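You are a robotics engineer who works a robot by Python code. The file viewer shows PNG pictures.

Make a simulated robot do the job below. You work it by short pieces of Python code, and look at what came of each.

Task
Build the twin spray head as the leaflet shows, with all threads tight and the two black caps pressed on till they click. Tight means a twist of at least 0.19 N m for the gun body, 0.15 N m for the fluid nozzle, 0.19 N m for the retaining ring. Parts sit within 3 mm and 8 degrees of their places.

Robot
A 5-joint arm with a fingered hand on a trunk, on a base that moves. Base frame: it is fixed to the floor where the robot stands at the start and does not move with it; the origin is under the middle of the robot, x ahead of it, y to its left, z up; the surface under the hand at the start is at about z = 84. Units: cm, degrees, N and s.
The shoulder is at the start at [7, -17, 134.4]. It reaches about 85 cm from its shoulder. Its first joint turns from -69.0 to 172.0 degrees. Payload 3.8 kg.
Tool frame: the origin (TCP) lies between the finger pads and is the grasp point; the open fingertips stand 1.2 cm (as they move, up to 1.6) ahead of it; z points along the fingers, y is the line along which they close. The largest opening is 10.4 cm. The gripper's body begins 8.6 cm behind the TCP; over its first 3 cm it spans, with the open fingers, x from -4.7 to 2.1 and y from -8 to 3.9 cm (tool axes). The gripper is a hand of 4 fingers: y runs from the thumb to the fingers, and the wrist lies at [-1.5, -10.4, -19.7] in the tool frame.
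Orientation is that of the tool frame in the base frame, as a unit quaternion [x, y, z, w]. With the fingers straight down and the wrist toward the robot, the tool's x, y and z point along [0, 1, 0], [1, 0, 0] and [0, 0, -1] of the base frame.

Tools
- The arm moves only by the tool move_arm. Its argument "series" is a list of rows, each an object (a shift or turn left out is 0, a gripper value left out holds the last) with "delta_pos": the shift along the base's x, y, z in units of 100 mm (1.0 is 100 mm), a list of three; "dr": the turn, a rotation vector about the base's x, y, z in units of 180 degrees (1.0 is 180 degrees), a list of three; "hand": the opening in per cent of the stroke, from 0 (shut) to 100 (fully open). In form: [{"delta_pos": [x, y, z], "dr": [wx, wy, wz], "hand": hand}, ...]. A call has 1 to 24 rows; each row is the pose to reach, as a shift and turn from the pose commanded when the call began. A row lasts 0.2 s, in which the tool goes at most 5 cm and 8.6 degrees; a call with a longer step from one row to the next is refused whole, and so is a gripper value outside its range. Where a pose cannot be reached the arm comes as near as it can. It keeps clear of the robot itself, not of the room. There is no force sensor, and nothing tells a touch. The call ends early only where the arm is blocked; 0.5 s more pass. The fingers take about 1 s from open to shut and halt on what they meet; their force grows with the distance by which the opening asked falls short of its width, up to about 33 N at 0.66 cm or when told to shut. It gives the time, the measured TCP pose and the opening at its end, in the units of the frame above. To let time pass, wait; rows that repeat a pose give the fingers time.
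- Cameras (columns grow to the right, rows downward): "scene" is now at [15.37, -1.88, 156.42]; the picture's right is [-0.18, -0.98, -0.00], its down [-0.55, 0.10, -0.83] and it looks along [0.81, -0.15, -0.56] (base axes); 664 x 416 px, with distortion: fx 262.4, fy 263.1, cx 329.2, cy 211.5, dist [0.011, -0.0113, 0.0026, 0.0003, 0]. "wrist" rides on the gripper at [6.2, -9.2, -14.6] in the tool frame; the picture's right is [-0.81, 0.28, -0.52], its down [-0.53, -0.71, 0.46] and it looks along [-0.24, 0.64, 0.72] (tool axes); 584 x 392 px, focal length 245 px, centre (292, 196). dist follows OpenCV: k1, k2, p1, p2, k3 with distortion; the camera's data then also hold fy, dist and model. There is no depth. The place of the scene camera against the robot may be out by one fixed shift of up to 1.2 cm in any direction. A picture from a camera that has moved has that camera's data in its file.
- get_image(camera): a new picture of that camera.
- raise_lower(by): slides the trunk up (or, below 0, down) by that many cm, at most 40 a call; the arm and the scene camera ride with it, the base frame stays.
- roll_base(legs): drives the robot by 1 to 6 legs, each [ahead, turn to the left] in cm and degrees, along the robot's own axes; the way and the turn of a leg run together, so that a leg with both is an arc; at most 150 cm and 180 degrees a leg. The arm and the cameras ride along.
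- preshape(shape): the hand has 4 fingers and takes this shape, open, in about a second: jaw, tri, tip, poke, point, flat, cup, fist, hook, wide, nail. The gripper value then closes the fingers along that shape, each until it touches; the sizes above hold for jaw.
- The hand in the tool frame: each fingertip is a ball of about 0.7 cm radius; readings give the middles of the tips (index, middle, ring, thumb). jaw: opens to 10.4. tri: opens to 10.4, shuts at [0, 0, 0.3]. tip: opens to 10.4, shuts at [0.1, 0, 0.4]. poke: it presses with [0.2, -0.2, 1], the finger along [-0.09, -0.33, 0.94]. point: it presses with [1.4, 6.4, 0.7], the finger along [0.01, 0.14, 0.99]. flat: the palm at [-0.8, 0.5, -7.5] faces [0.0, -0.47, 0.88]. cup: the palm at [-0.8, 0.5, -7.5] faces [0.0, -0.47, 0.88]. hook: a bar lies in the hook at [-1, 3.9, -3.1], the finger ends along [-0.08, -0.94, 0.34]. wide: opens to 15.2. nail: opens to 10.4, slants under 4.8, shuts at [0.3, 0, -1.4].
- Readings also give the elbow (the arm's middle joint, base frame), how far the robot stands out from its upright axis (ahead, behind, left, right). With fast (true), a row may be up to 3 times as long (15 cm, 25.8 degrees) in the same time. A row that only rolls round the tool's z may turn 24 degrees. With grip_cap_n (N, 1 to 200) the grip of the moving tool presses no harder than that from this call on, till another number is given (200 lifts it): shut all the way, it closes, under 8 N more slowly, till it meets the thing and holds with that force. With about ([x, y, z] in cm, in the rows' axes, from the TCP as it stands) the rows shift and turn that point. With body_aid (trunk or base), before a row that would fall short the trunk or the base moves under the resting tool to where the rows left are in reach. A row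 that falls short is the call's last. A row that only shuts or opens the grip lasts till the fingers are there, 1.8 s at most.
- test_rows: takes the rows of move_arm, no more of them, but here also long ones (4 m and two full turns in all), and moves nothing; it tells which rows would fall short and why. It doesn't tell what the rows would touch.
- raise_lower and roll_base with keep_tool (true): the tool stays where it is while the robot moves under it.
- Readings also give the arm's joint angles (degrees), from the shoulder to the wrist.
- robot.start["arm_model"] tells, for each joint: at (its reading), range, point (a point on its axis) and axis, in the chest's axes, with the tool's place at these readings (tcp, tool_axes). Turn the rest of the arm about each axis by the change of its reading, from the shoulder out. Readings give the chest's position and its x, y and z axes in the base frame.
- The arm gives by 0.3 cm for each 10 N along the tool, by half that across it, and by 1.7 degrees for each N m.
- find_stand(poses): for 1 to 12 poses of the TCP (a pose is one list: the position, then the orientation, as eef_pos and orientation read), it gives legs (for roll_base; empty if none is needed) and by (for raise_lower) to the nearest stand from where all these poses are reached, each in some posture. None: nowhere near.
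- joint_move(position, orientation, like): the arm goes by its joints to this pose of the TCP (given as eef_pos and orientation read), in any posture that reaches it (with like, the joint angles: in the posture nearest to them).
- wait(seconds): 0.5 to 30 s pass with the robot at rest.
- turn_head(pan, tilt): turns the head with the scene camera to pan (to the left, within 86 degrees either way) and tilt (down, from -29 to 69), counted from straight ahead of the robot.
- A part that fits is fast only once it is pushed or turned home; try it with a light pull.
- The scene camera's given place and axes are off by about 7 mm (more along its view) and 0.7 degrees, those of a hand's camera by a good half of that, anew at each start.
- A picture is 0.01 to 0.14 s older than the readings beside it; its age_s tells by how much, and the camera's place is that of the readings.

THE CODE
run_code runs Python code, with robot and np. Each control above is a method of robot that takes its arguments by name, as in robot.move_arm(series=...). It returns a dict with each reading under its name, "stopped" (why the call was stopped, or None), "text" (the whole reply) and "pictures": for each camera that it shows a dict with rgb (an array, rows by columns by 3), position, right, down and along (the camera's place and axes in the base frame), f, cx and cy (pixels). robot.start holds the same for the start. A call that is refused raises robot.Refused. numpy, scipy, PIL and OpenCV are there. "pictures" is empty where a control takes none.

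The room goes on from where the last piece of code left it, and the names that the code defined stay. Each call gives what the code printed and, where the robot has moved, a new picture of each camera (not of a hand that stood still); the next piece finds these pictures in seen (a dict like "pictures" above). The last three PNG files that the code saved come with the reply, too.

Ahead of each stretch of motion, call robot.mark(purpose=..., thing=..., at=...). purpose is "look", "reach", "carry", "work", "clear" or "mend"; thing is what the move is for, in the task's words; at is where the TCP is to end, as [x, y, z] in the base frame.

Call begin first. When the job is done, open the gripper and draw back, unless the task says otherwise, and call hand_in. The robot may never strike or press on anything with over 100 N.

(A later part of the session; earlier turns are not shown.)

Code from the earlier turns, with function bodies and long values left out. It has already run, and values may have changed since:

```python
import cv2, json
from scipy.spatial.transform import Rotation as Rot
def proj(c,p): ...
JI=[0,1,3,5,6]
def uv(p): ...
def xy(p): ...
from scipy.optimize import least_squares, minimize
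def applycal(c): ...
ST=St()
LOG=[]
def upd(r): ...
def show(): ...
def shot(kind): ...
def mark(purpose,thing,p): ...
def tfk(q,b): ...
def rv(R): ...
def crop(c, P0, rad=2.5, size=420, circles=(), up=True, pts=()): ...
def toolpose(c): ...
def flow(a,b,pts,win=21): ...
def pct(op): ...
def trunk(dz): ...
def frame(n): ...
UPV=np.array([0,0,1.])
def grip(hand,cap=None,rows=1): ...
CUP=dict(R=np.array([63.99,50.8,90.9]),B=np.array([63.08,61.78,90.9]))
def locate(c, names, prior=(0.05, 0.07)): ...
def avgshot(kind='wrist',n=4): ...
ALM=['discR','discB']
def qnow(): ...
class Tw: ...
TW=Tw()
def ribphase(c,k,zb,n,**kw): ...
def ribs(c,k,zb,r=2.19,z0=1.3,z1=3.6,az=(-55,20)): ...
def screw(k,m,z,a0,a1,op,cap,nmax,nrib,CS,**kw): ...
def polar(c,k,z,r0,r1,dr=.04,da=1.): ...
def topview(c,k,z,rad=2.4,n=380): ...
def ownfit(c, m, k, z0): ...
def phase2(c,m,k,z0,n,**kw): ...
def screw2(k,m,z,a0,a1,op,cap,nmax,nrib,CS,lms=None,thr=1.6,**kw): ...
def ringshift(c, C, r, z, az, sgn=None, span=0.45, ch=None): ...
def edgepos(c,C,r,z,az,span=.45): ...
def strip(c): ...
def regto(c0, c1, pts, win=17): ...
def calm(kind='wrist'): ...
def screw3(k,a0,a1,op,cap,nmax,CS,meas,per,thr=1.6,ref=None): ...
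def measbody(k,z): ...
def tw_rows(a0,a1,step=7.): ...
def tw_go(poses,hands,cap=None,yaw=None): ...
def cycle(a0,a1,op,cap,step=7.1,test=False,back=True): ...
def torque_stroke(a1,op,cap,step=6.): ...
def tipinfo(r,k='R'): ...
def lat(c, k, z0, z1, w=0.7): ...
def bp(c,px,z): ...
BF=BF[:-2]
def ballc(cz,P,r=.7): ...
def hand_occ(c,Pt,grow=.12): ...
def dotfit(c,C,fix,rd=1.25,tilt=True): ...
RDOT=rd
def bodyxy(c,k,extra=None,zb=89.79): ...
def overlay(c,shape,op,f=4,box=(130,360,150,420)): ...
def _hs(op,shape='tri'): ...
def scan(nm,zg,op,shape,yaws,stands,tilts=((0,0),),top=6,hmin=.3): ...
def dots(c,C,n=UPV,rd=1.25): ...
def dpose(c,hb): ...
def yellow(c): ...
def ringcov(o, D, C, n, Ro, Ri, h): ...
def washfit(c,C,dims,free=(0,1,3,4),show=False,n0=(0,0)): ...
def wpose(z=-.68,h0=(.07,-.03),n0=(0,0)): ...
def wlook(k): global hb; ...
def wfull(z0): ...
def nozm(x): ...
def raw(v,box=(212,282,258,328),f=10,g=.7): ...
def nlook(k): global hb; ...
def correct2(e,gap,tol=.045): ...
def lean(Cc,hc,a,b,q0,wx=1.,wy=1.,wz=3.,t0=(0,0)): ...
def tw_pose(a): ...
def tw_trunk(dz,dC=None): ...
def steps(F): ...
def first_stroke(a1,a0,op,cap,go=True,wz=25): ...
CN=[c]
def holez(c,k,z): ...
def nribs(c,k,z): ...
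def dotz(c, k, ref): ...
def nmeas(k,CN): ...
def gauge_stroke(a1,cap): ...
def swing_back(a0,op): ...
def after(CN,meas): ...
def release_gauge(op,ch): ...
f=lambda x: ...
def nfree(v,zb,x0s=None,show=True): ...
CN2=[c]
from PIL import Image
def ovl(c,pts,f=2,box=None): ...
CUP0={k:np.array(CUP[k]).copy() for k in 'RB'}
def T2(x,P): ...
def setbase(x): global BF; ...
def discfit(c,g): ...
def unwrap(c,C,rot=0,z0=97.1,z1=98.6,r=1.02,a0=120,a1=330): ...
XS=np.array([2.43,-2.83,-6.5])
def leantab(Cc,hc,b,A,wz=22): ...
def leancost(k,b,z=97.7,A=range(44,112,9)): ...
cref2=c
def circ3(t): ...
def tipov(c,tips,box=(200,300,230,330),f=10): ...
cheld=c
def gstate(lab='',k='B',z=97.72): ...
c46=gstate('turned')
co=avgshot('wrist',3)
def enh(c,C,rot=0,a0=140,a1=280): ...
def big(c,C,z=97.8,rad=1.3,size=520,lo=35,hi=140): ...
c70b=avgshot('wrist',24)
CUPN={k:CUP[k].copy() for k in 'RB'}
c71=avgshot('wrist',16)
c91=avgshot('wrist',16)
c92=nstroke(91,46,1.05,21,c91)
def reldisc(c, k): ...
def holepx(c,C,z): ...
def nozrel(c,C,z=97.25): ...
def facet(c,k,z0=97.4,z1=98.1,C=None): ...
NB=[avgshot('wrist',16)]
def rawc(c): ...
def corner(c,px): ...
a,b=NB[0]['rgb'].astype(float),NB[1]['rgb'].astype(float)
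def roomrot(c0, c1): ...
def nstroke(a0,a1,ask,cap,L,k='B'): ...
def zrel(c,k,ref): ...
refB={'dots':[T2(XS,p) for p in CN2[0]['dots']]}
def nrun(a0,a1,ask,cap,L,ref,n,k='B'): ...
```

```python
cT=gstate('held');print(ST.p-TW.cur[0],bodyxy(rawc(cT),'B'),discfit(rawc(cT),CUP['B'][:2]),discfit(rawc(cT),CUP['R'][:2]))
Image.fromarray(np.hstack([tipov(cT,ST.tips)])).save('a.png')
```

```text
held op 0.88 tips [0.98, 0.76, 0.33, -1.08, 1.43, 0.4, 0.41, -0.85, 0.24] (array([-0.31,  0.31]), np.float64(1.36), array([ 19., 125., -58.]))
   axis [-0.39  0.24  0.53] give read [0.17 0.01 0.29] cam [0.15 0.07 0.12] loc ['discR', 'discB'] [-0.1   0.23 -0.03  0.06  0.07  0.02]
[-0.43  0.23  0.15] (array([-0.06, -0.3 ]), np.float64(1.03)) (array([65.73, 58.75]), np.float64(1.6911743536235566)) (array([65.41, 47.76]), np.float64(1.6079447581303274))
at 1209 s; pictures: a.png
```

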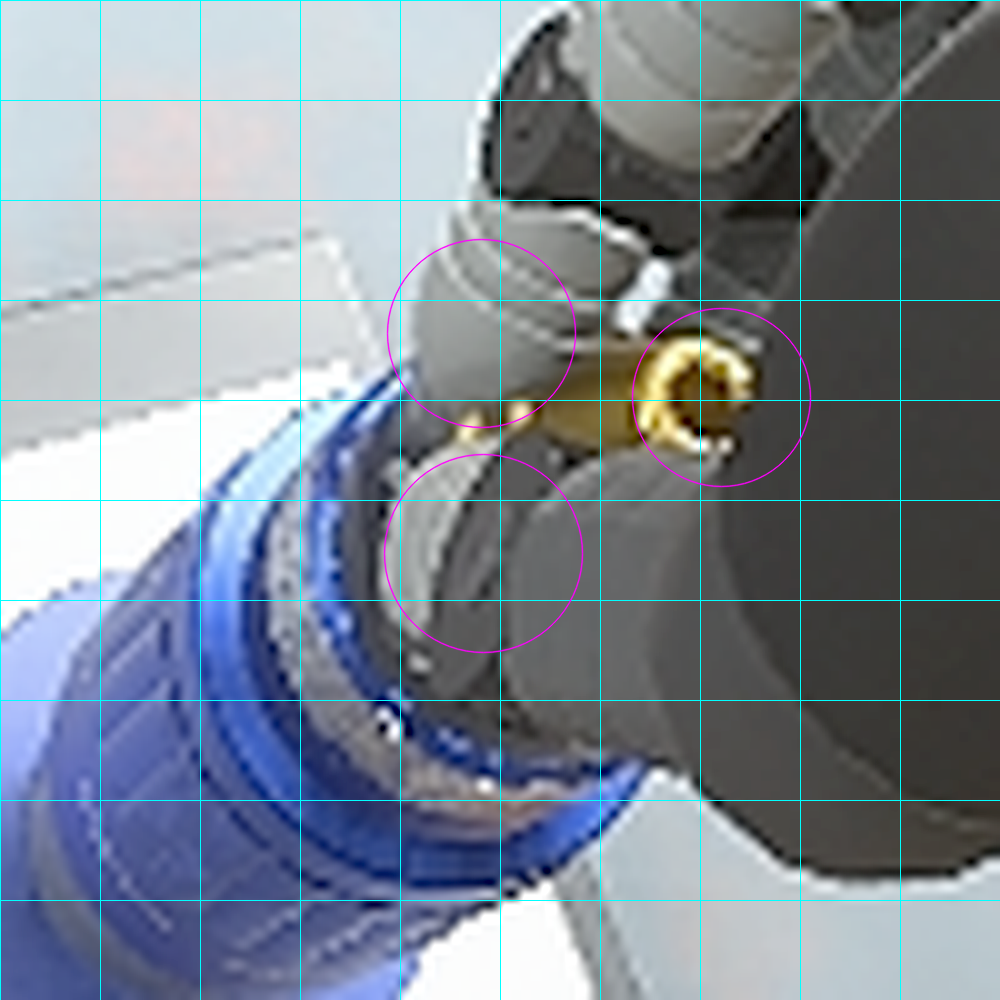

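```python
def axtool(k,z=97.72,n=3):
    c=avgshot('wrist',n);w=rawc(c);g=discfit(w,CUP[k][:2])[0];d=bodyxy(w,k)[0];pt,Rt=toolpose(w);locate(c,ALM);p2,R2=toolpose(c)
    print('   disc',(g-CUP[k][:2]).round(2),'body',d,'axis',(Rt.T@(np.r_[g,z]-pt)).round(2),(R2.T@(np.r_[CUP[k][:2],z]-p2)).round(2));return c,Rt.T@(np.r_[g,z]-pt),Rt
grip(pct(3.4));cO,a44,R44=axtool('B');print(roomrot(cO,cT))
Bk=tw_rows(44,100,6.9);assert tw_go(Bk,[pct(3.4)]*len(Bk),None,100)
c,a100,R100=axtool('B',n=12);NB.append(c);print(zrel(c,'B',refB),facet(c,'B'))
```

```text
disc [ 0.11 -0.07] body [ 0.12 -0.04] axis [0.11 0.09 0.32] [0.12 0.12 0.32]
(array([0.21, 0.22, 0.06]), array([-0.39,  0.22,  0.32]), 0.58)
   disc [-0.   -0.14] body [ 0.01 -0.11] axis [0.11 0.08 0.46] [0.08 0.11 0.47]
97.069 (8.3, 0.033)
at 1213 s; pictures: scene, wrist
```

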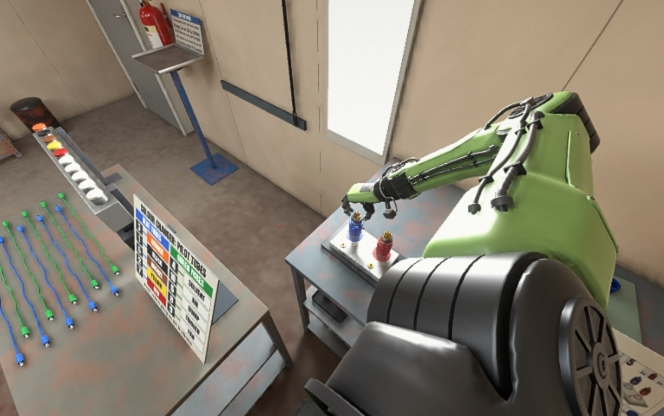

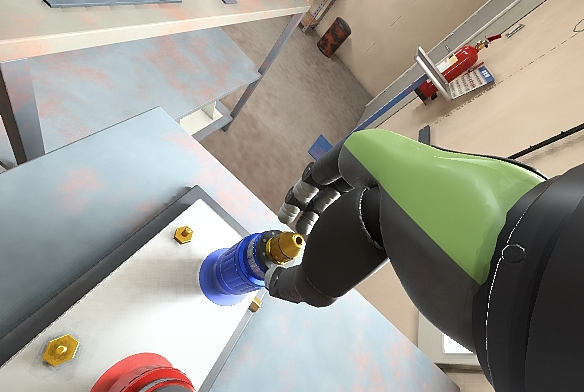

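```python
c=avgshot('wrist',24);locate(c,ALM)
def big2(c,C,z=97.2,rad=1.6,size=520,lo=10,hi=200):
    a=crop(c,np.r_[C[:2],z],rad,size).astype(float);return (np.clip((a-lo)/(hi-lo),0,1)**.8*255).astype(np.uint8)
Image.fromarray(np.vstack([np.hstack([big2(CN[i],CUP0['R']) for i in (0,12,-1)]),np.hstack([big2(CN2[0],CUP0['B']),big2(CN2[-1],CUP0['B']),big2(c,CUP['B'])])])).save('a.png')
print([nozrel(v,CUP['B'],97.1) for v in NB+[c]])
```

```text
[(np.float64(97.13), 6, np.float64(3.0)), (np.float64(97.13), 6, np.float64(2.2)), (np.float64(97.14), 5, np.float64(0.5)), (np.float64(97.17), 6, np.float64(2.8)), (np.float64(97.15), 5, np.float64(0.7)), (np.float64(97.15), 5, np.float64(0.7))]
at 1213 s; pictures: a.png
```

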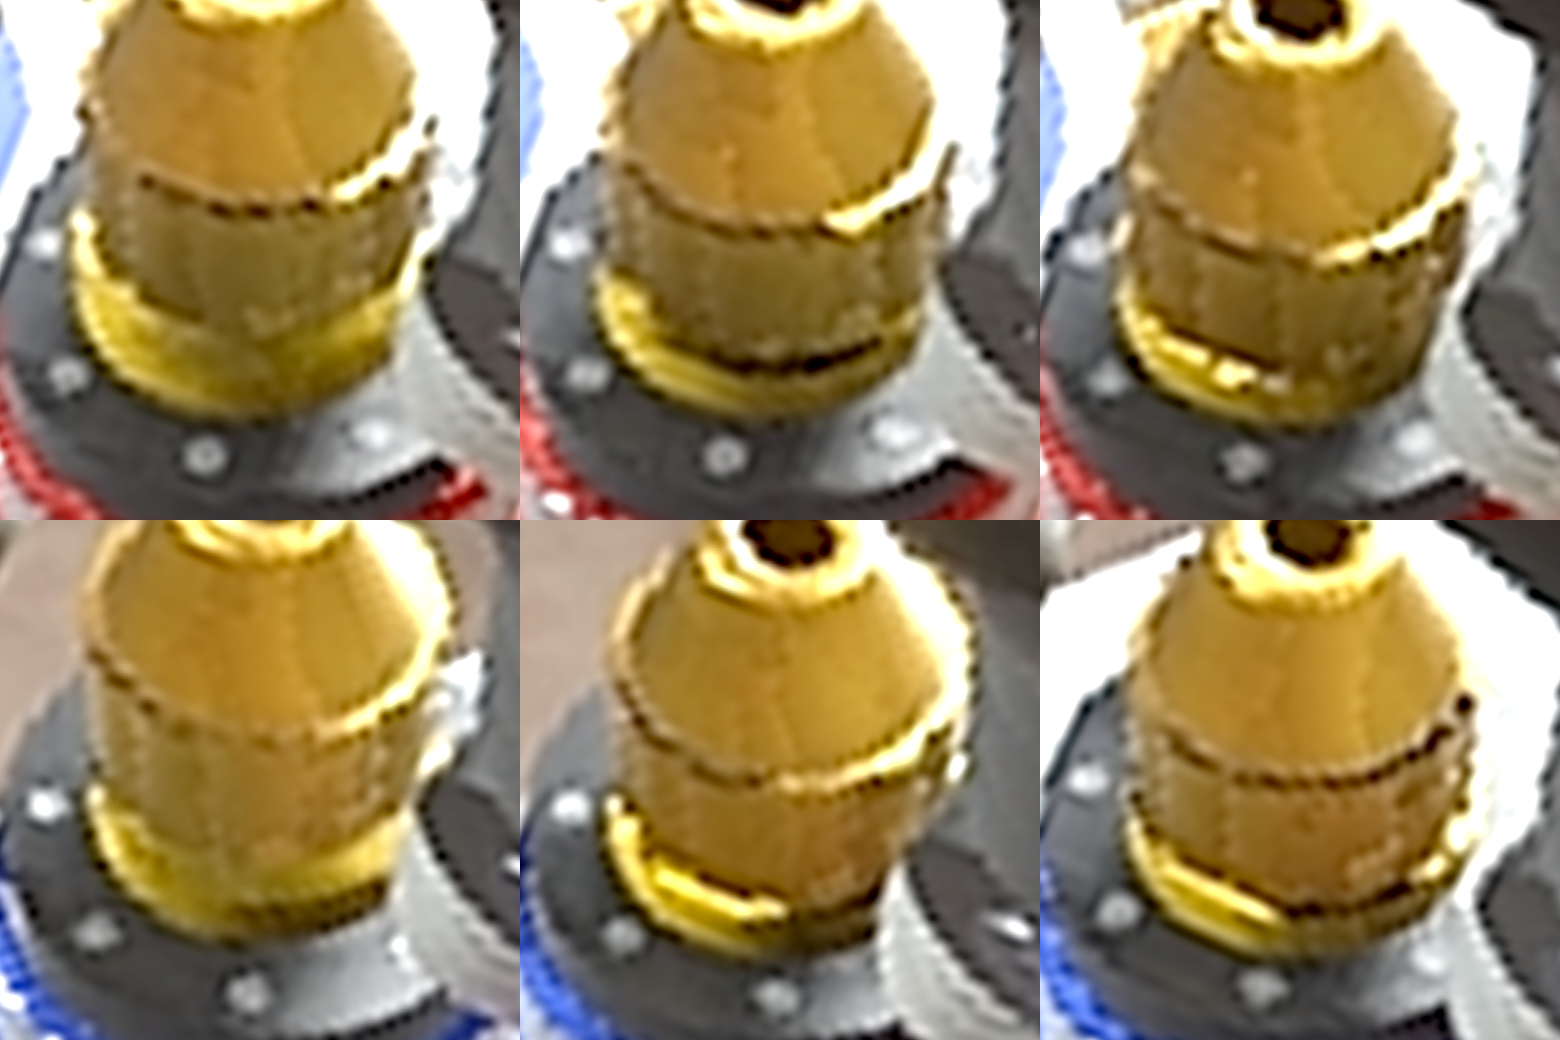

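```python
def nozrel2(c,C,z=97.15):
    ph,o=dots(c,np.r_[C[:2],96.77],UPV,RDOT);h=holepx(c,C,z);Rm=frame(UPV)
    def f(x):
        r=[(np.ravel(proj(c,xy(np.r_[x[0],x[1],96.77]+Rm@np.r_[RDOT*np.cos(x[2]+i*np.pi/4),RDOT*np.sin(x[2]+i*np.pi/4),0])))-u) for i,u in o]
        return np.r_[np.concatenate(r+[np.ravel(proj(c,xy(np.r_[x[0],x[1],x[3]+2.2])))-h])/.15,(x[:2]-C[:2])/.3]
    s=least_squares(f,np.r_[C[:2],ph,z],loss='cauchy',x_scale=.02);return float(round(s.x[3],2)),float(round(np.degrees(s.x[2])%45,1))
print('R',[nozrel2(v,CUP0['R']) for v in CN[-7:]])
print('B',[nozrel2(v,CUP0['B']) for v in CN2[-8:]])
print('B now (plate frame = +6.5)',[nozrel2(v,CUP['B']) for v in [cref2,c70b,c71,c91,c92]+NB])
Image.fromarray(np.vstack([np.hstack([crop(v,np.r_[CUP0['B'][:2],95],3.5,400) for v in CN2[-2:]]+[crop(v,np.r_[CUP['B'][:2],95],3.5,400) for v in (c91,c92)]),np.hstack([crop(v,np.r_[CUP['B'][:2],95],3.5,400) for v in NB[-4:]])])).save('a.png')
```

```text
R [(97.23, 7.0), (97.21, 6.7), (97.2, 6.1), (97.19, 7.3), (97.16, 7.3), (97.15, 7.1), (97.14, 6.0)]
B [(97.16, 22.1), (97.23, 19.9), (97.22, 19.5), (97.18, 19.9), (97.16, 20.0), (97.14, 19.1), (97.13, 19.2), (97.14, 19.4)]
B now (plate frame = +6.5) [(97.16, 26.2), (97.14, 15.0), (97.22, 15.2), (97.09, 11.7), (97.14, 10.7), (97.13, 11.7), (97.13, 10.8), (97.14, 10.6), (97.17, 8.4), (97.15, 6.9)]
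at 1213 s; pictures: a.png
```

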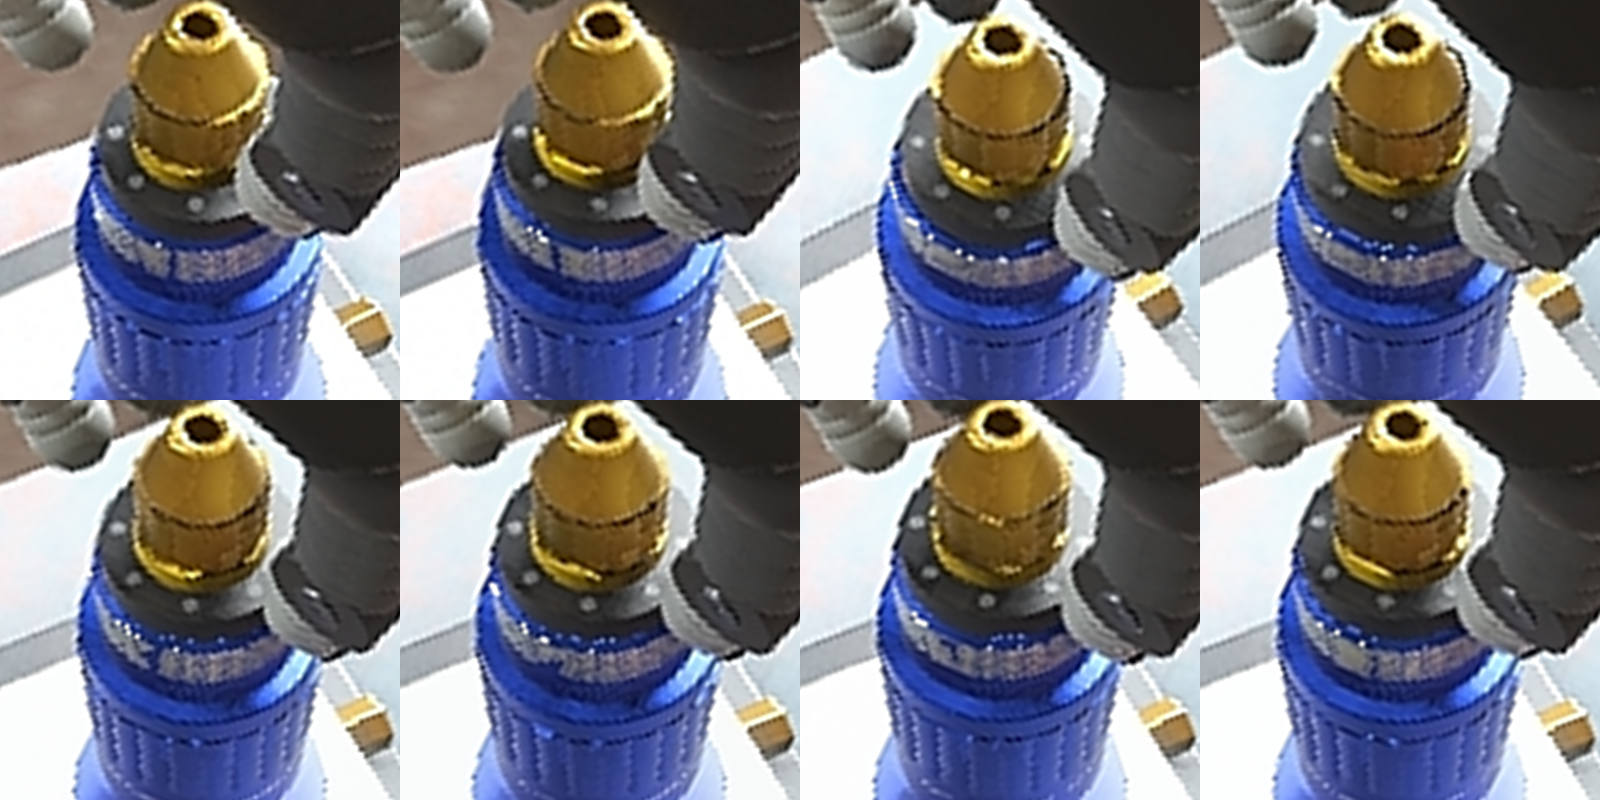

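```python
L=[c91,c92]+NB
print('body',[np.round(ribphase(v,'B',89.8,24),2).tolist() for v in L])
for k in 'RB': CUP[k]=CUP0[k].copy()
print('old',[np.round(ribphase(v,'B',89.8,24),2).tolist() for v in CN2[-5:]],[np.round(ribphase(v,'R',89.8,24),2).tolist() for v in CN[-5:]])
for k in 'RB': CUP[k]=CUPN[k].copy()
for v in L:
    a,b=discfit(v,CUP['B'][:2])[0],discfit(v,CUP['R'][:2])[0];print(round(np.degrees(np.arctan2(*(a-b)[::-1])),2),facet(v,'B'),end=' | ')
```

```text
body [[4.7, 0.04], [4.6, 0.04], [4.9, 0.04], [4.7, 0.04], [3.9, 0.04], [4.4, 0.04], [4.6, 0.04]]
old [[8.8, 0.03], [9.0, 0.03], [8.9, 0.04], [8.1, 0.03], [9.4, 0.04]] [[9.7, 0.05], [10.0, 0.05], [10.2, 0.05], [9.3, 0.05], [10.3, 0.05]]
88.59 (11.7, 0.071) | 88.7 (4.9, 0.029) | 88.24 (5.3, 0.034) | 88.27 (9.5, 0.04) | 88.48 (9.8, 0.051) | 88.19 (5.8, 0.04) | 88.28 (8.3, 0.033) |
at 1213 s; pictures: none, as the robot has not moved
```

```python
F=[TW.cur]*2+tw_rows(TW.yaw,50,6.9);F+=[F[-1]];assert steps([TW.cur]+F)<8.5
assert tw_go(F,[pct(.6)]*len(F),9,50);cT=gstate('light')
grip(pct(3.4));cO=avgshot('wrist',3);locate(cO,ALM);print('   held minus free',roomrot(cO,cT))
Bk=tw_rows(50,100,6.9);assert tw_go(Bk,[pct(3.4)]*len(Bk),None,100)
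c,a100,R100=axtool('B',n=16);NB.append(c);print(nozrel2(c,CUP['B']),facet(NB[-2],'B'),facet(c,'B'))
Image.fromarray(np.hstack([big(v,CUP['B'],hi=180) for v in NB[-3:]])).save('a.png')
Image.fromarray(tipov(cT,cT['st']['tips'])).save('c1.png')
```

```text
light op 0.8 tips [0.96, 1.02, 0.35, -0.89, 1.13, 0.39, -0.23, -1.35, 0.23] (array([-0.03,  0.03]), np.float64(1.4), array([ 45., 128., -98.]))
   axis [0.13 0.01 0.48] give read [-0.14 -0.32  0.2 ] cam [-0.2  -0.14  0.07] loc ['discB'] [ 0.01 -0.02  0.   -0.01 -0.01 -0.  ]
   held minus free (array([ 0.03,  0.01, -0.04]), array([ 0.05, -0.08,  0.17]), 0.42)
   disc [ 0.06 -0.17] body [ 0.09 -0.12] axis [0.09 0.07 0.49] [0.02 0.09 0.48]
(97.16, 9.1) (8.3, 0.033) (14.4, 0.024)
at 1220 s; pictures: scene, wrist, a.png, c1.png
```

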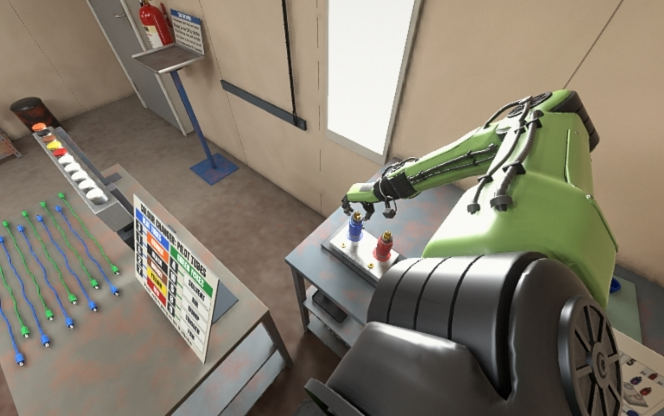

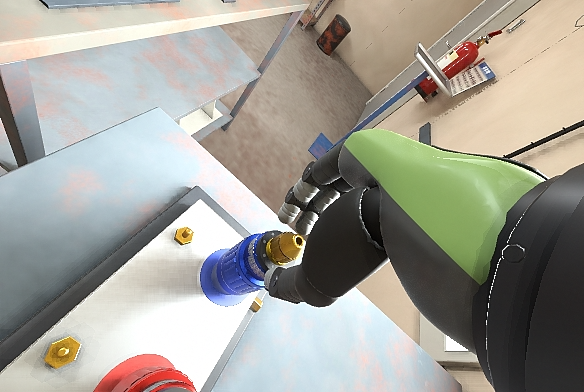

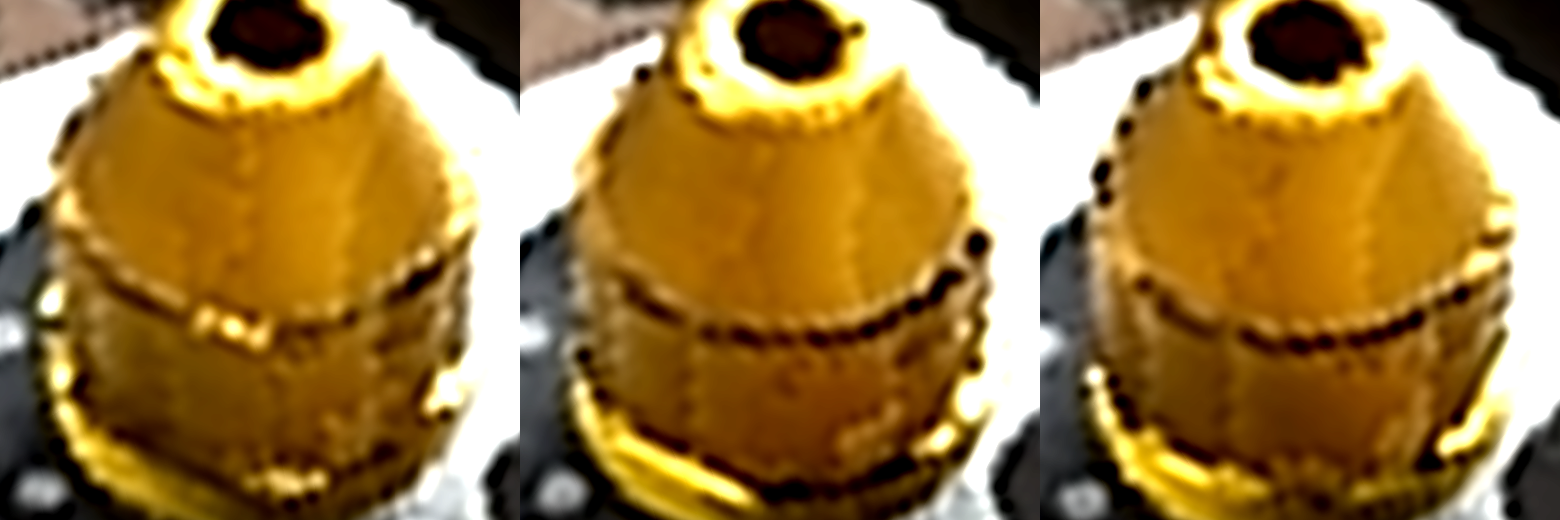

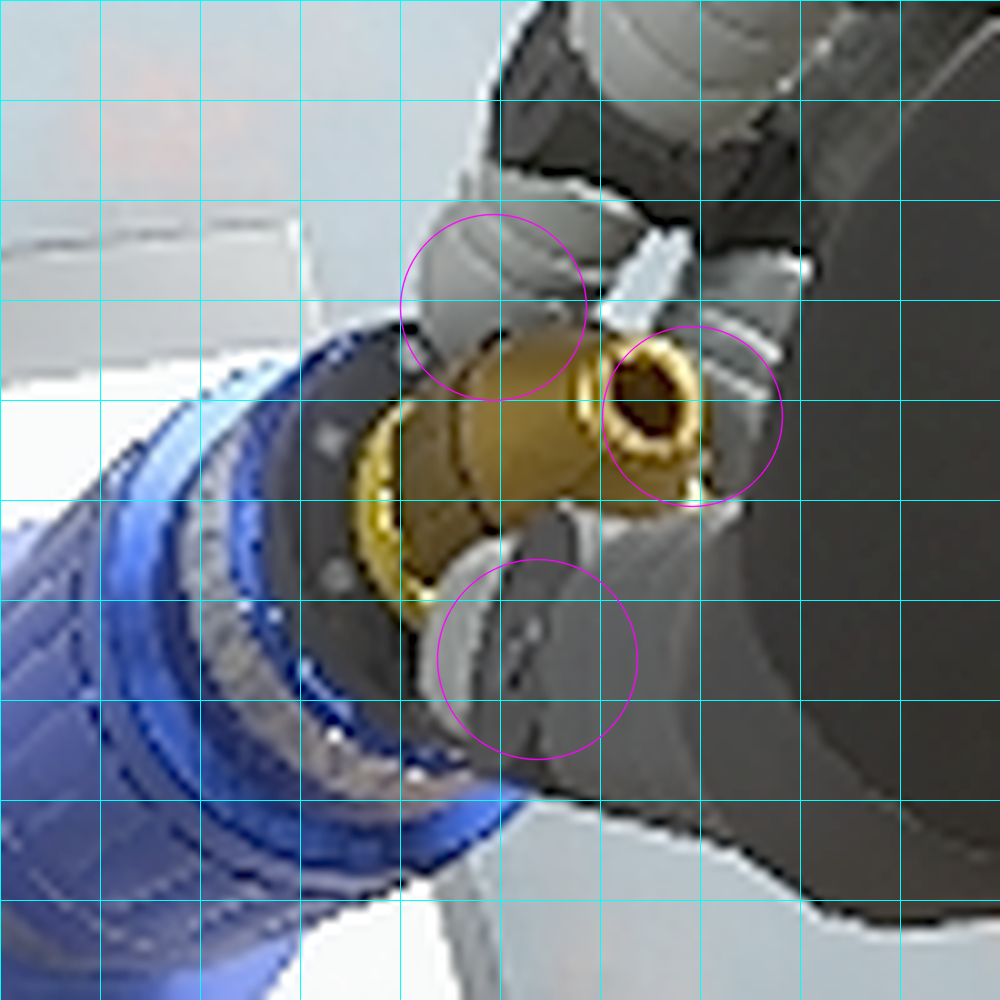

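```python
mark('work','fluid nozzle',TW.cur[0]+[0,0,.5])
P=TW.cur;Up=(P[0]+[0,0,.55],P[1]);F=[P,P,(P[0]+[0,0,.25],P[1]),Up,Up]
assert tw_go(F,[pct(.6)]*len(F),9,100);cP=gstate('pull');cP=avgshot('wrist',8);locate(cP,ALM);print(holez(cP,'B',97.2),nozrel2(cP,CUP['B']),ST.p-P[0])
Image.fromarray(np.hstack([crop(NB[-1],np.r_[CUP['B'][:2],97.5],2.5,520),crop(cP,np.r_[CUP['B'][:2],97.5],2.5,520)])).save('a.png')
```

```text
PROBLEM None ["out of reach, approached as far as the arm can: row 4 (row 4: the arm can't take that pose from this posture; short by 0.4 cm and 0.0 degrees)"]
Traceback (most recent call last):
  File "code284", line 3, in <module>
    assert tw_go(F,[pct(.6)]*len(F),9,100);cP=gstate('pull');cP=avgshot('wrist',8);locate(cP,ALM);print(holez(cP,'B',97.2),nozrel2(cP,CUP['B']),ST.p-P[0])
           ~~~~~^^^^^^^^^^^^^^^^^^^^^^^^^^
AssertionError
at 1221 s; pictures: scene, wrist
```

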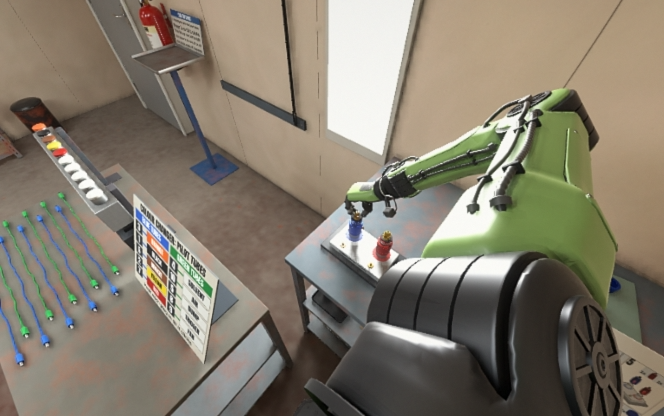

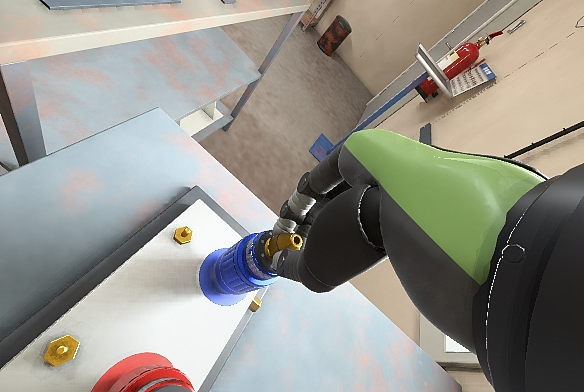

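```python
c0=gstate('held'); print(ST.p-P[0],holez(c0,'B',97.2),facet(c0,'B'))
trunk(.45);cP=gstate('pull');cP=avgshot('wrist',8);locate(cP,ALM);print(holez(cP,'B',97.2),nozrel2(cP,CUP['B']),ST.p-P[0])
Image.fromarray(np.hstack([crop(v,np.r_[CUP['B'][:2],97.5],2.5,520) for v in (NB[-1],c0,cP)])).save('a.png')
```

```text
held op 0.99 tips [0.78, 1.03, 0.3, -0.86, 1.05, 0.28, -0.14, -1.24, 0.13] (array([-0.05,  0.05]), np.float64(1.29), array([ 50., 129., -94.]))
   axis [0.18 0.1  0.58] give read [-0.12  0.25 -0.17] cam [-0.2   0.34 -0.12] loc ['discR', 'discB'] [-0.12  0.06  0.01  0.05  0.04 -0.02]
[ 0.11  0.11 -0.01] (np.float64(97.25999999999904), np.float64(0.42717897368745894)) (7.1, 0.022)
pull op 0.98 tips [0.78, 1.03, 0.3, -0.92, 1.07, 0.29, 0.04, -1.23, 0.26] (array([-0.09,  0.06]), np.float64(1.3), array([ 48., 129., -84.]))
   axis [0.23 0.11 0.75] give read [-0.12  0.25 -0.17] cam [-0.25  0.39 -0.16] loc ['discR', 'discB'] [-0.18  0.17  0.06  0.08  0.03  0.  ]
(np.float64(97.23499999999906), np.float64(0.7061849281664737)) (97.14, 11.0) [0.04 0.11 0.22]
at 1222 s; pictures: scene, wrist, a.png
```

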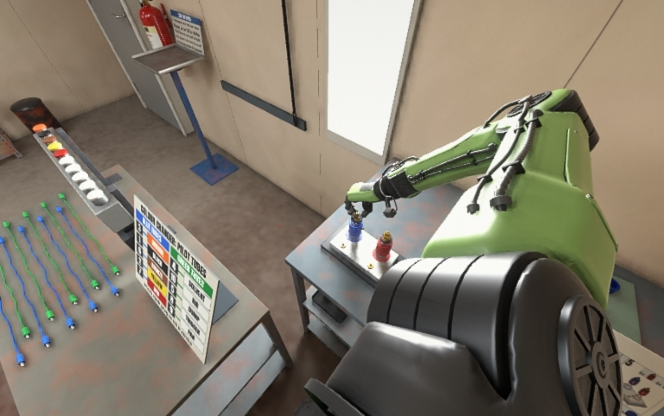

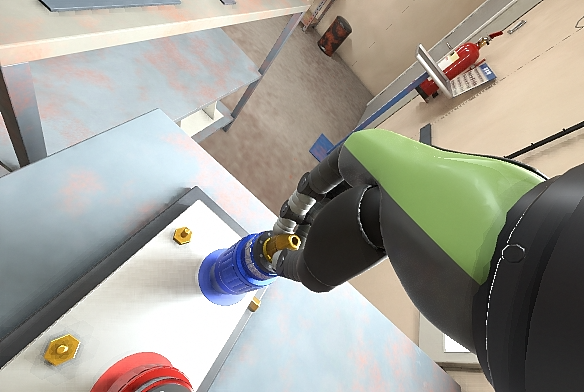

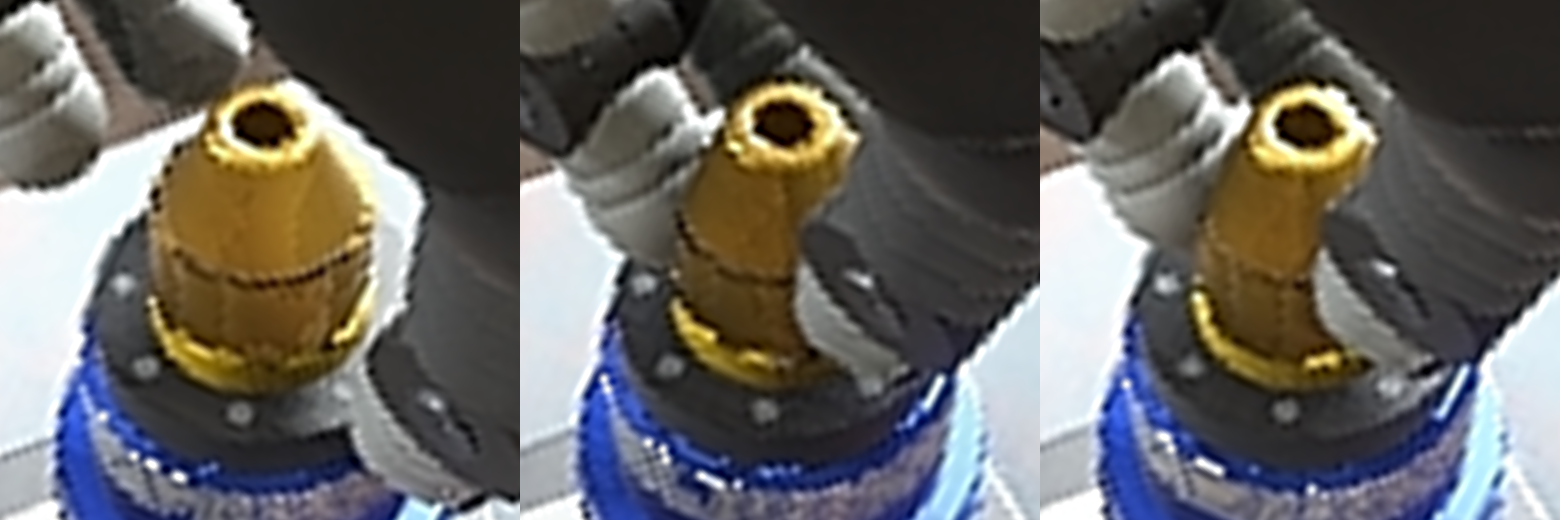

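```python
def jac(q,b):
    p0,R0_=tfk(q,b);J=[]
    for i in range(5):
        d=np.zeros(5);d[i]=.01;p,R=tfk(q+d,b);J.append(np.r_[(p-p0),np.degrees(rv(R@R0_.T))]/.01)
    return np.array(J).T
def dq_of(rot,dp,q,b):
    J=jac(q,b);W=np.r_[[1/.06]*3,[1/.04]*3];s=np.linalg.lstsq(J*W[:,None],np.r_[dp,rot]*W,rcond=None)[0];return s.round(2),(np.r_[dp,rot]-J@s).round(2)
print(jac(tw_pose(46)[1],TW.b).round(2))
for a,rot,dp in [(70,(.43,-.16,-.28),(-.01,-.21,.14)),(46,(.25,-.09,-.16),(.07,-.1,.29)),(46,(.23,.11,-.04),(-.07,0,.13)),(44,(.21,.22,.06),(-.39,.22,.32)),(50,(.03,.01,-.04),(.05,-.08,.17))]:
    print(a,dq_of(rot,dp,tw_pose(a)[1],TW.b))
for i in list(range(325,342,2))+[338,340,341]+list(range(385,394,2)): r=LOG[i];print(i,r['opening'],np.array(r['joint angles'])[JI],uv(r['eef_pos']).round(2))
```

```text
[[-0.02 -0.12 -0.86 -0.37 -0.03]
 [ 0.79  0.57 -0.15 -0.04  0.06]
 [ 0.5   0.28 -0.12 -0.11  0.02]
 [ 1.    0.01 -0.21 -0.21  0.37]
 [ 0.02 -0.43  0.88  0.88  0.47]
 [-0.    0.9   0.42  0.42 -0.8 ]]
70 (array([ 0.61, -0.98,  0.26, -0.57, -0.87]), array([ 0.  , -0.14,  0.2 ,  0.  ,  0.  ,  0.  ]))
46 (array([ 0.48, -0.64,  0.15, -0.27, -0.59]), array([ 0.01, -0.07,  0.23, -0.03,  0.01, -0.01]))
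46 (array([ 0.42, -0.46,  0.19, -0.08, -0.41]), array([ 0.  , -0.02,  0.07, -0.01,  0.  , -0.  ]))
44 (array([ 0.07,  0.44,  0.54, -0.36,  0.51]), array([ 0.01, -0.05,  0.18, -0.02,  0.01, -0.  ]))
50 (array([ 0.12, -0.21, -0.03,  0.03, -0.19]), array([ 0.01, -0.05,  0.17, -0.02,  0.01, -0.  ]))
325 1.36 [-64.6 106.5 104.8 -37.6 142. ] [64.16 50.75 98.24]
327 0.97 [-64.2 106.1 105.3 -38.3 141.4] [64.02 50.75 98.48]
329 1.08 [-64.3 106.2 105.1 -37.8 141.6] [63.85 50.84 98.42]
331 1.28 [-64.2 106.1 105.1 -37.7 141.4] [63.99 50.83 98.48]
333 1.04 [-64.1 105.9 105.  -37.5 141.2] [63.97 50.76 98.35]
335 1.26 [-64.  105.9 104.9 -37.4 141.1] [64.02 50.87 98.33]
337 1.06 [-64.  105.9 104.8 -37.1 140.9] [63.82 50.89 98.4 ]
339 3.28 [-52.3  92.   94.   -2.8  86.2] [63.77 50.85 98.36]
341 3.23 [-64.1 106.  104.8 -37.2 141.2] [64.06 50.88 98.31]
338 3.27 [-64.2 106.  104.8 -37.1 141.1] [64.05 50.88 98.26]
340 0.45 [-63.7 105.4 105.3 -37.5 140.6] [63.74 50.65 98.28]
341 3.23 [-64.1 106.  104.8 -37.2 141.2] [64.06 50.88 98.31]
385 1.1 [-64.5 103.6 103.8 -35.6 141.6] [63.01 62.02 98.44]
387 0.68 [-64.9 104.2 103.7 -35.9 142. ] [62.96 62.07 98.46]
389 0.82 [-64.3 103.4 104.  -35.9 141.2] [62.95 61.95 98.52]
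391 0.9 [-64.8 103.8 103.7 -36.  141.5] [63.4  61.71 98.31]
393 1.03 [-64.6 103.6 103.8 -35.7 141.2] [63.02 61.58 98.54]
at 1222 s; pictures: none, as the robot has not moved
```

```python
def cmdoff():
    t=robot.test_rows(series=[dict(hand=float(pct(.6)))])['text'];import re,ast
    T=np.array(ast.literal_eval(t[t.index('[['):t.index(']]')+2]));return uv(T.mean(0))-ST.R@ST.tips.mean(0),t.split('\n')[0]
print(cmdoff(),ST.p,P[0],P[0]+[0,0,.45]);show()
print(LOG[-2]['text'][-400:])
```

```text
(array([65.69, 59.02, 98.79]), 'every row is in reach') [65.71 58.86 98.45] [65.67 58.75 98.23] [65.67 58.75 98.68]
t 1222.0 p [65.71 58.86 98.45] yaw 99.8 z-axis [4.36 1.85] q [-51.8  87.1  87.5   4.2  77.6] b [ 13.09  22.14  91.37 143.91] op 0.98 stop None
ake that pose from this posture; short by 0.4 cm and 0.0 degrees)
joints allow a turn about the tool's z of: [0.0, 0.0]
trunk travel left (down, up): [-88.7, 5.3]
robot x, y, heading: [20.31, 15.21, 69.3]
stands out: [40.7, 27.2, 30.9, 59.6]
chest position: [20.39, 15.48, 143.37]
chest axes: [[0.3562, 0.9344, 0.0007], [-0.9344, 0.3562, 0.0006], [0.0003, -0.0009, 1.0]]
head pan, tilt: [-52.1, 50.0]
at 1222 s; pictures: scene, wrist
```

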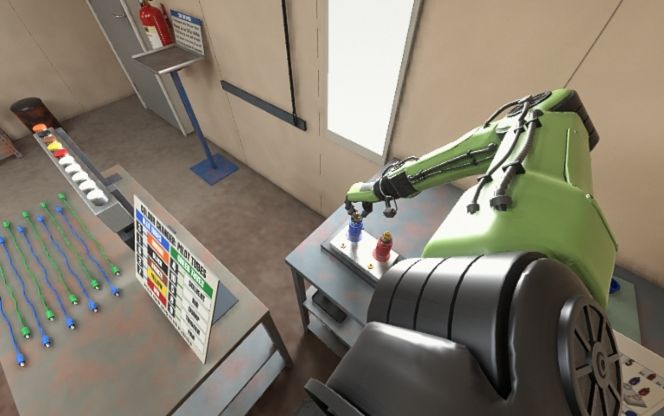

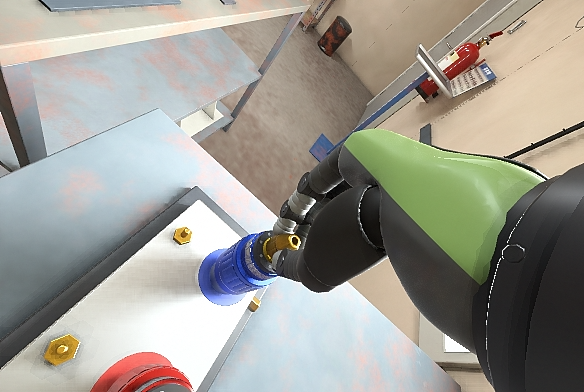

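```python
mark('work','fluid nozzle',P[0]+[0,0,.15])
grip(pct(3.4));trunk(-.3)
c,a100,R100=axtool('B',n=16);NB.append(c);print(nozrel2(c,CUP['B']),facet(c,'B'));show()
TW.b=TW.b+[0,0,0,.15];ST.b=TW.b.copy();qq=qnow();print(tfk(qq,TW.b)[0],toolpose(c)[0],TW.C,P[0])
```

```text
disc [ 0.04 -0.06] body [ 0.05 -0.02] axis [ 0.17 -0.12  0.74] [ 0.15 -0.07  0.77]
(97.15, 11.7) (20.2, 0.044)
t 1224.2 p [65.79 59.1  98.49] yaw 99.8 z-axis [4.43 1.99] q [-51.7  87.3  87.4   4.2  77.8] b [ 13.01  22.14  91.36 143.47] op 3.51 stop None
[65.78 58.91 98.53] [65.58 59.01 98.51] [65.66 58.8  97.74] [65.67 58.75 98.23]
at 1224 s; pictures: scene, wrist
```

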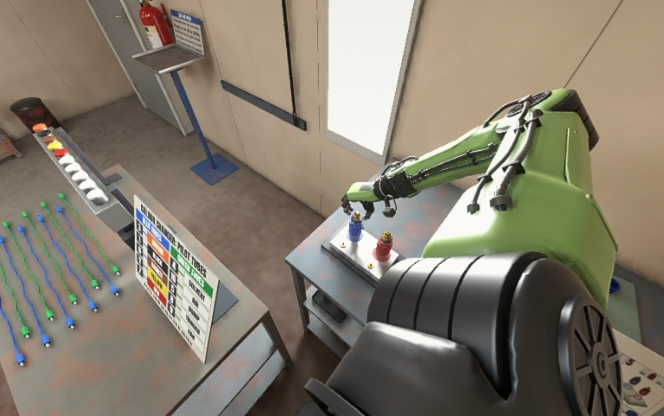

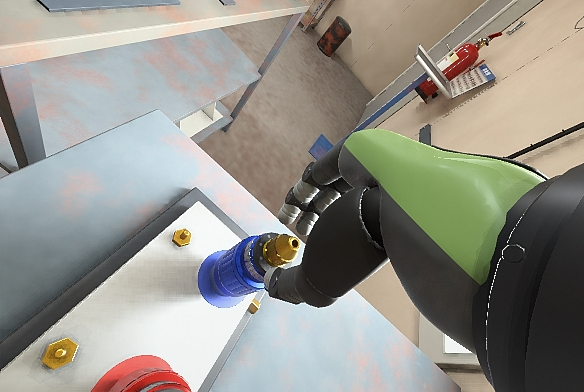

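```python
TW.cur=(P[0]+[.05,.22,.27],P[1]);TW.C=TW.C+[0,0,.15];TW.yaw=100
P100=tw_pose(100)[0];F=[P100]*3+tw_rows(100,60,6.7);F+=[F[-1]];assert steps([TW.cur]+F)<8.5
print(tw_go(F,[pct(3.)]+[pct(.3)]*(len(F)-1),24,60));cT=gstate('firm');print(ST.p-TW.cur[0],discfit(rawc(cT),CUP['B'][:2]))
Image.fromarray(tipov(cT,cT['st']['tips'])).save('a.png')
```

```text
True
firm op 1.14 tips [0.83, 1.08, 0.27, -0.91, 1.0, 0.4, -0.24, -1.04, 0.07] (array([0.  , 0.17]), np.float64(1.23), array([  48.,  138., -101.]))
   axis [0.26 0.14 0.59] give read [-0.03 -0.    0.12] cam [ 0.14 -0.1  -0.01] loc ['discB'] [-0.14 -0.04 -0.02 -0.03  0.07 -0.01]
[ 0.16 -0.07 -0.1 ] (array([65.64, 59.07]), np.float64(1.7019794280222358))
at 1227 s; pictures: scene, wrist, a.png
```

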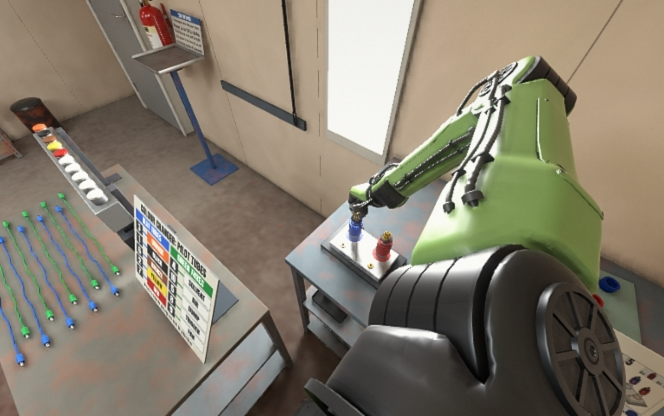

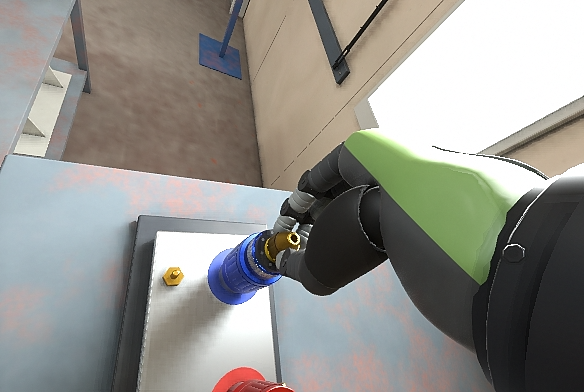

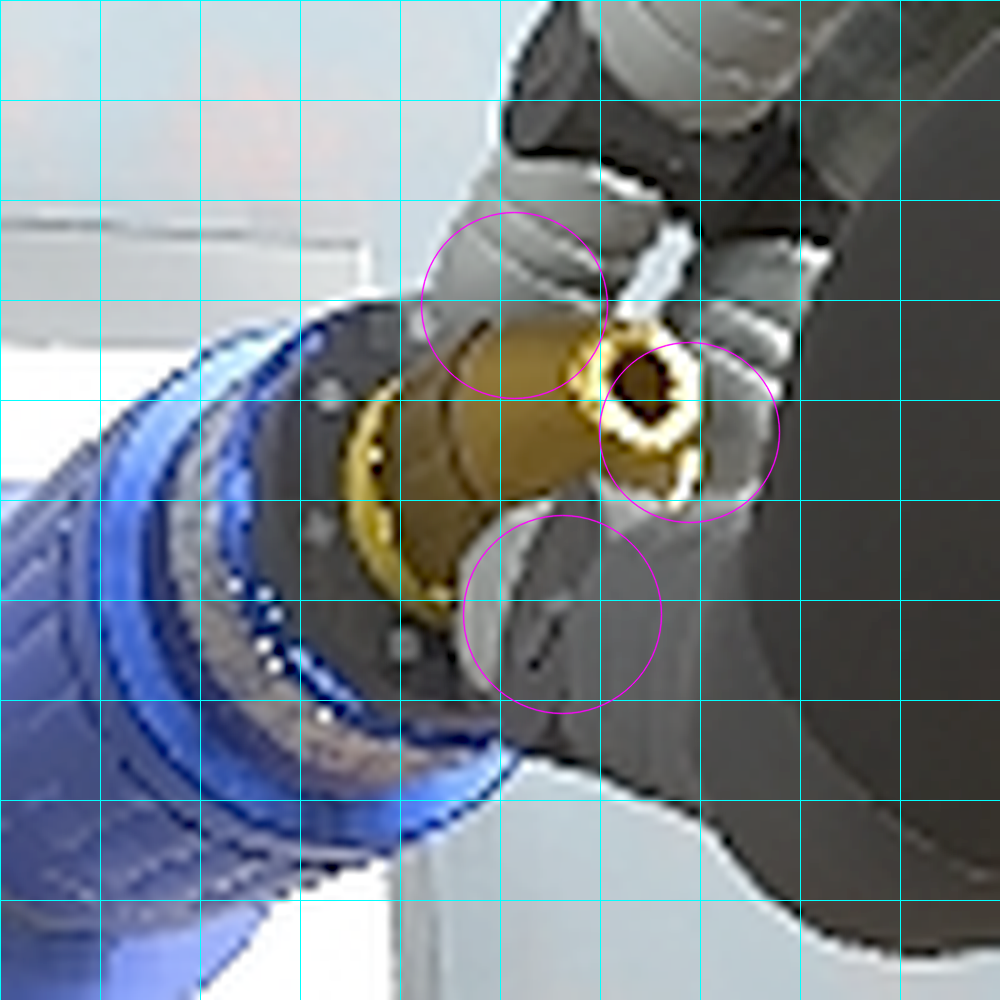

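```python
cA_=avgshot('wrist',10);locate(cA_,ALM);t0=ST.tips.copy()
upd(robot.wait(seconds=1.0));cB_=gstate('after 1 s');cB_=avgshot('wrist',10);locate(cB_,ALM);print(roomrot(cA_,cB_),facet(cA_,'B'),facet(cB_,'B'))
Image.fromarray(np.hstack([raw(cA_,(205,285,240,320),10),raw(cB_,(205,285,240,320),10)])).save('a.png')
```

```text
after 1 s op 1.1 tips [0.83, 1.08, 0.27, -0.91, 1.0, 0.4, -0.2, -1.14, 0.19] (array([0.  , 0.11]), np.float64(1.27), array([ 49., 136., -99.]))
   axis [0.26 0.11 0.59] give read [ 0.08 -0.12  0.12] cam [ 0.1  -0.18  0.08] loc ['discB'] [-0.12 -0.02 -0.02 -0.02  0.06 -0.01]
(array([-0.03,  0.12,  0.03]), array([0.03, 0.01, 0.05]), 0.23) (17.6, 0.001) (11.6, 0.03)
at 1228 s; pictures: scene, wrist, a.png
```

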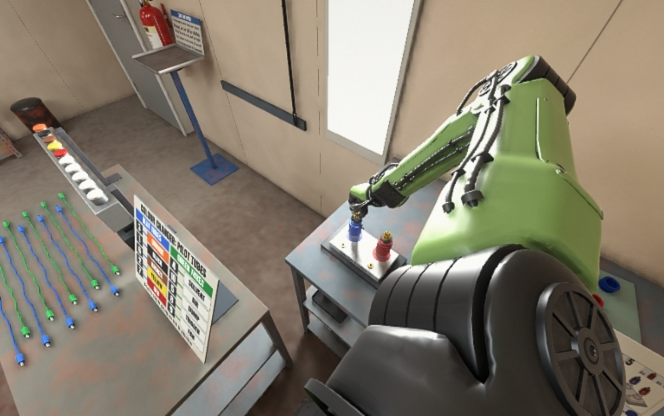

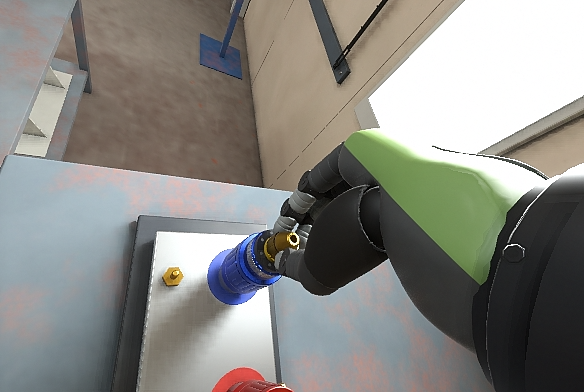

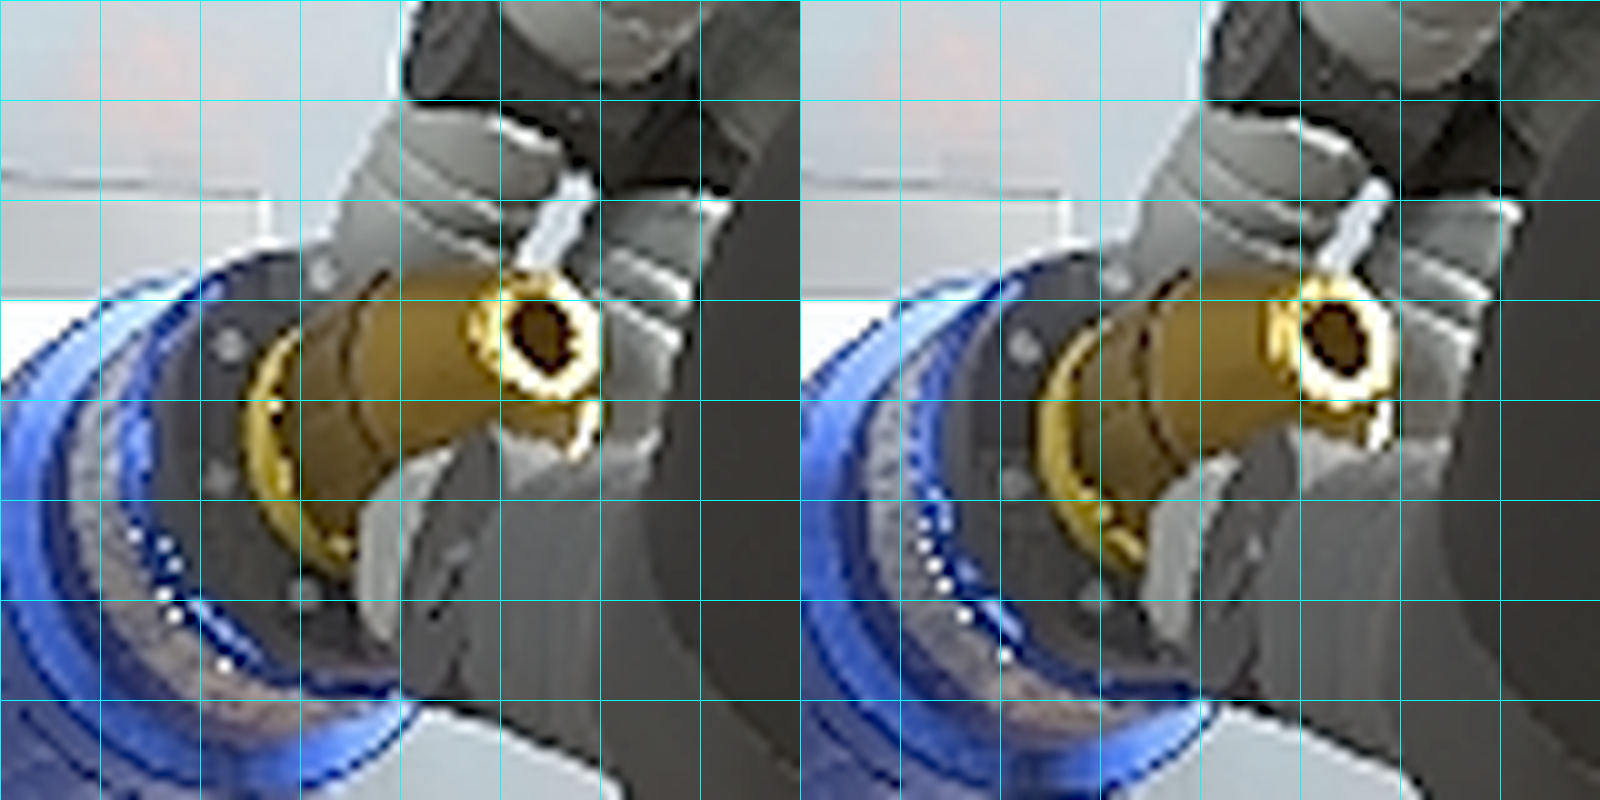

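```python
h60=avgshot('wrist',30);locate(h60,ALM)
F=tw_rows(60,45,5.1);F+=[F[-1]];print(tw_go(F,[pct(.3)]*len(F),None,45));cT=gstate('firm');h45=avgshot('wrist',30);locate(h45,ALM)
def big3(c,C,z=97.8,rad=1.3,size=700,lo=35,hi=110):
    a=crop(c,np.r_[C[:2],z],rad,size).astype(float).mean(2);return np.clip((a-lo)/(hi-lo)*255,0,255).astype(np.uint8)
Image.fromarray(np.hstack([big3(v,CUP['B']) for v in (h60,h45)])).save('a.png')
Image.fromarray(np.vstack([enh(v,CUP['B'],0,110,250) for v in (h60,h45)])).resize((1120,576)).save('c1.png')
```

```text
True
firm op 1.05 tips [0.83, 1.08, 0.27, -0.91, 1.0, 0.4, -0.32, -1.14, 0.12] (array([0. , 0.1]), np.float64(1.28), array([  50.,  135., -105.]))
   axis [0.29 0.03 0.57] give read [ 0.24 -0.3   0.04] cam [ 0.12 -0.29 -0.07] loc ['discR', 'discB'] [-0.02 -0.02 -0.01 -0.04  0.03  0.05]
at 1229 s; pictures: scene, wrist, a.png, c1.png
```

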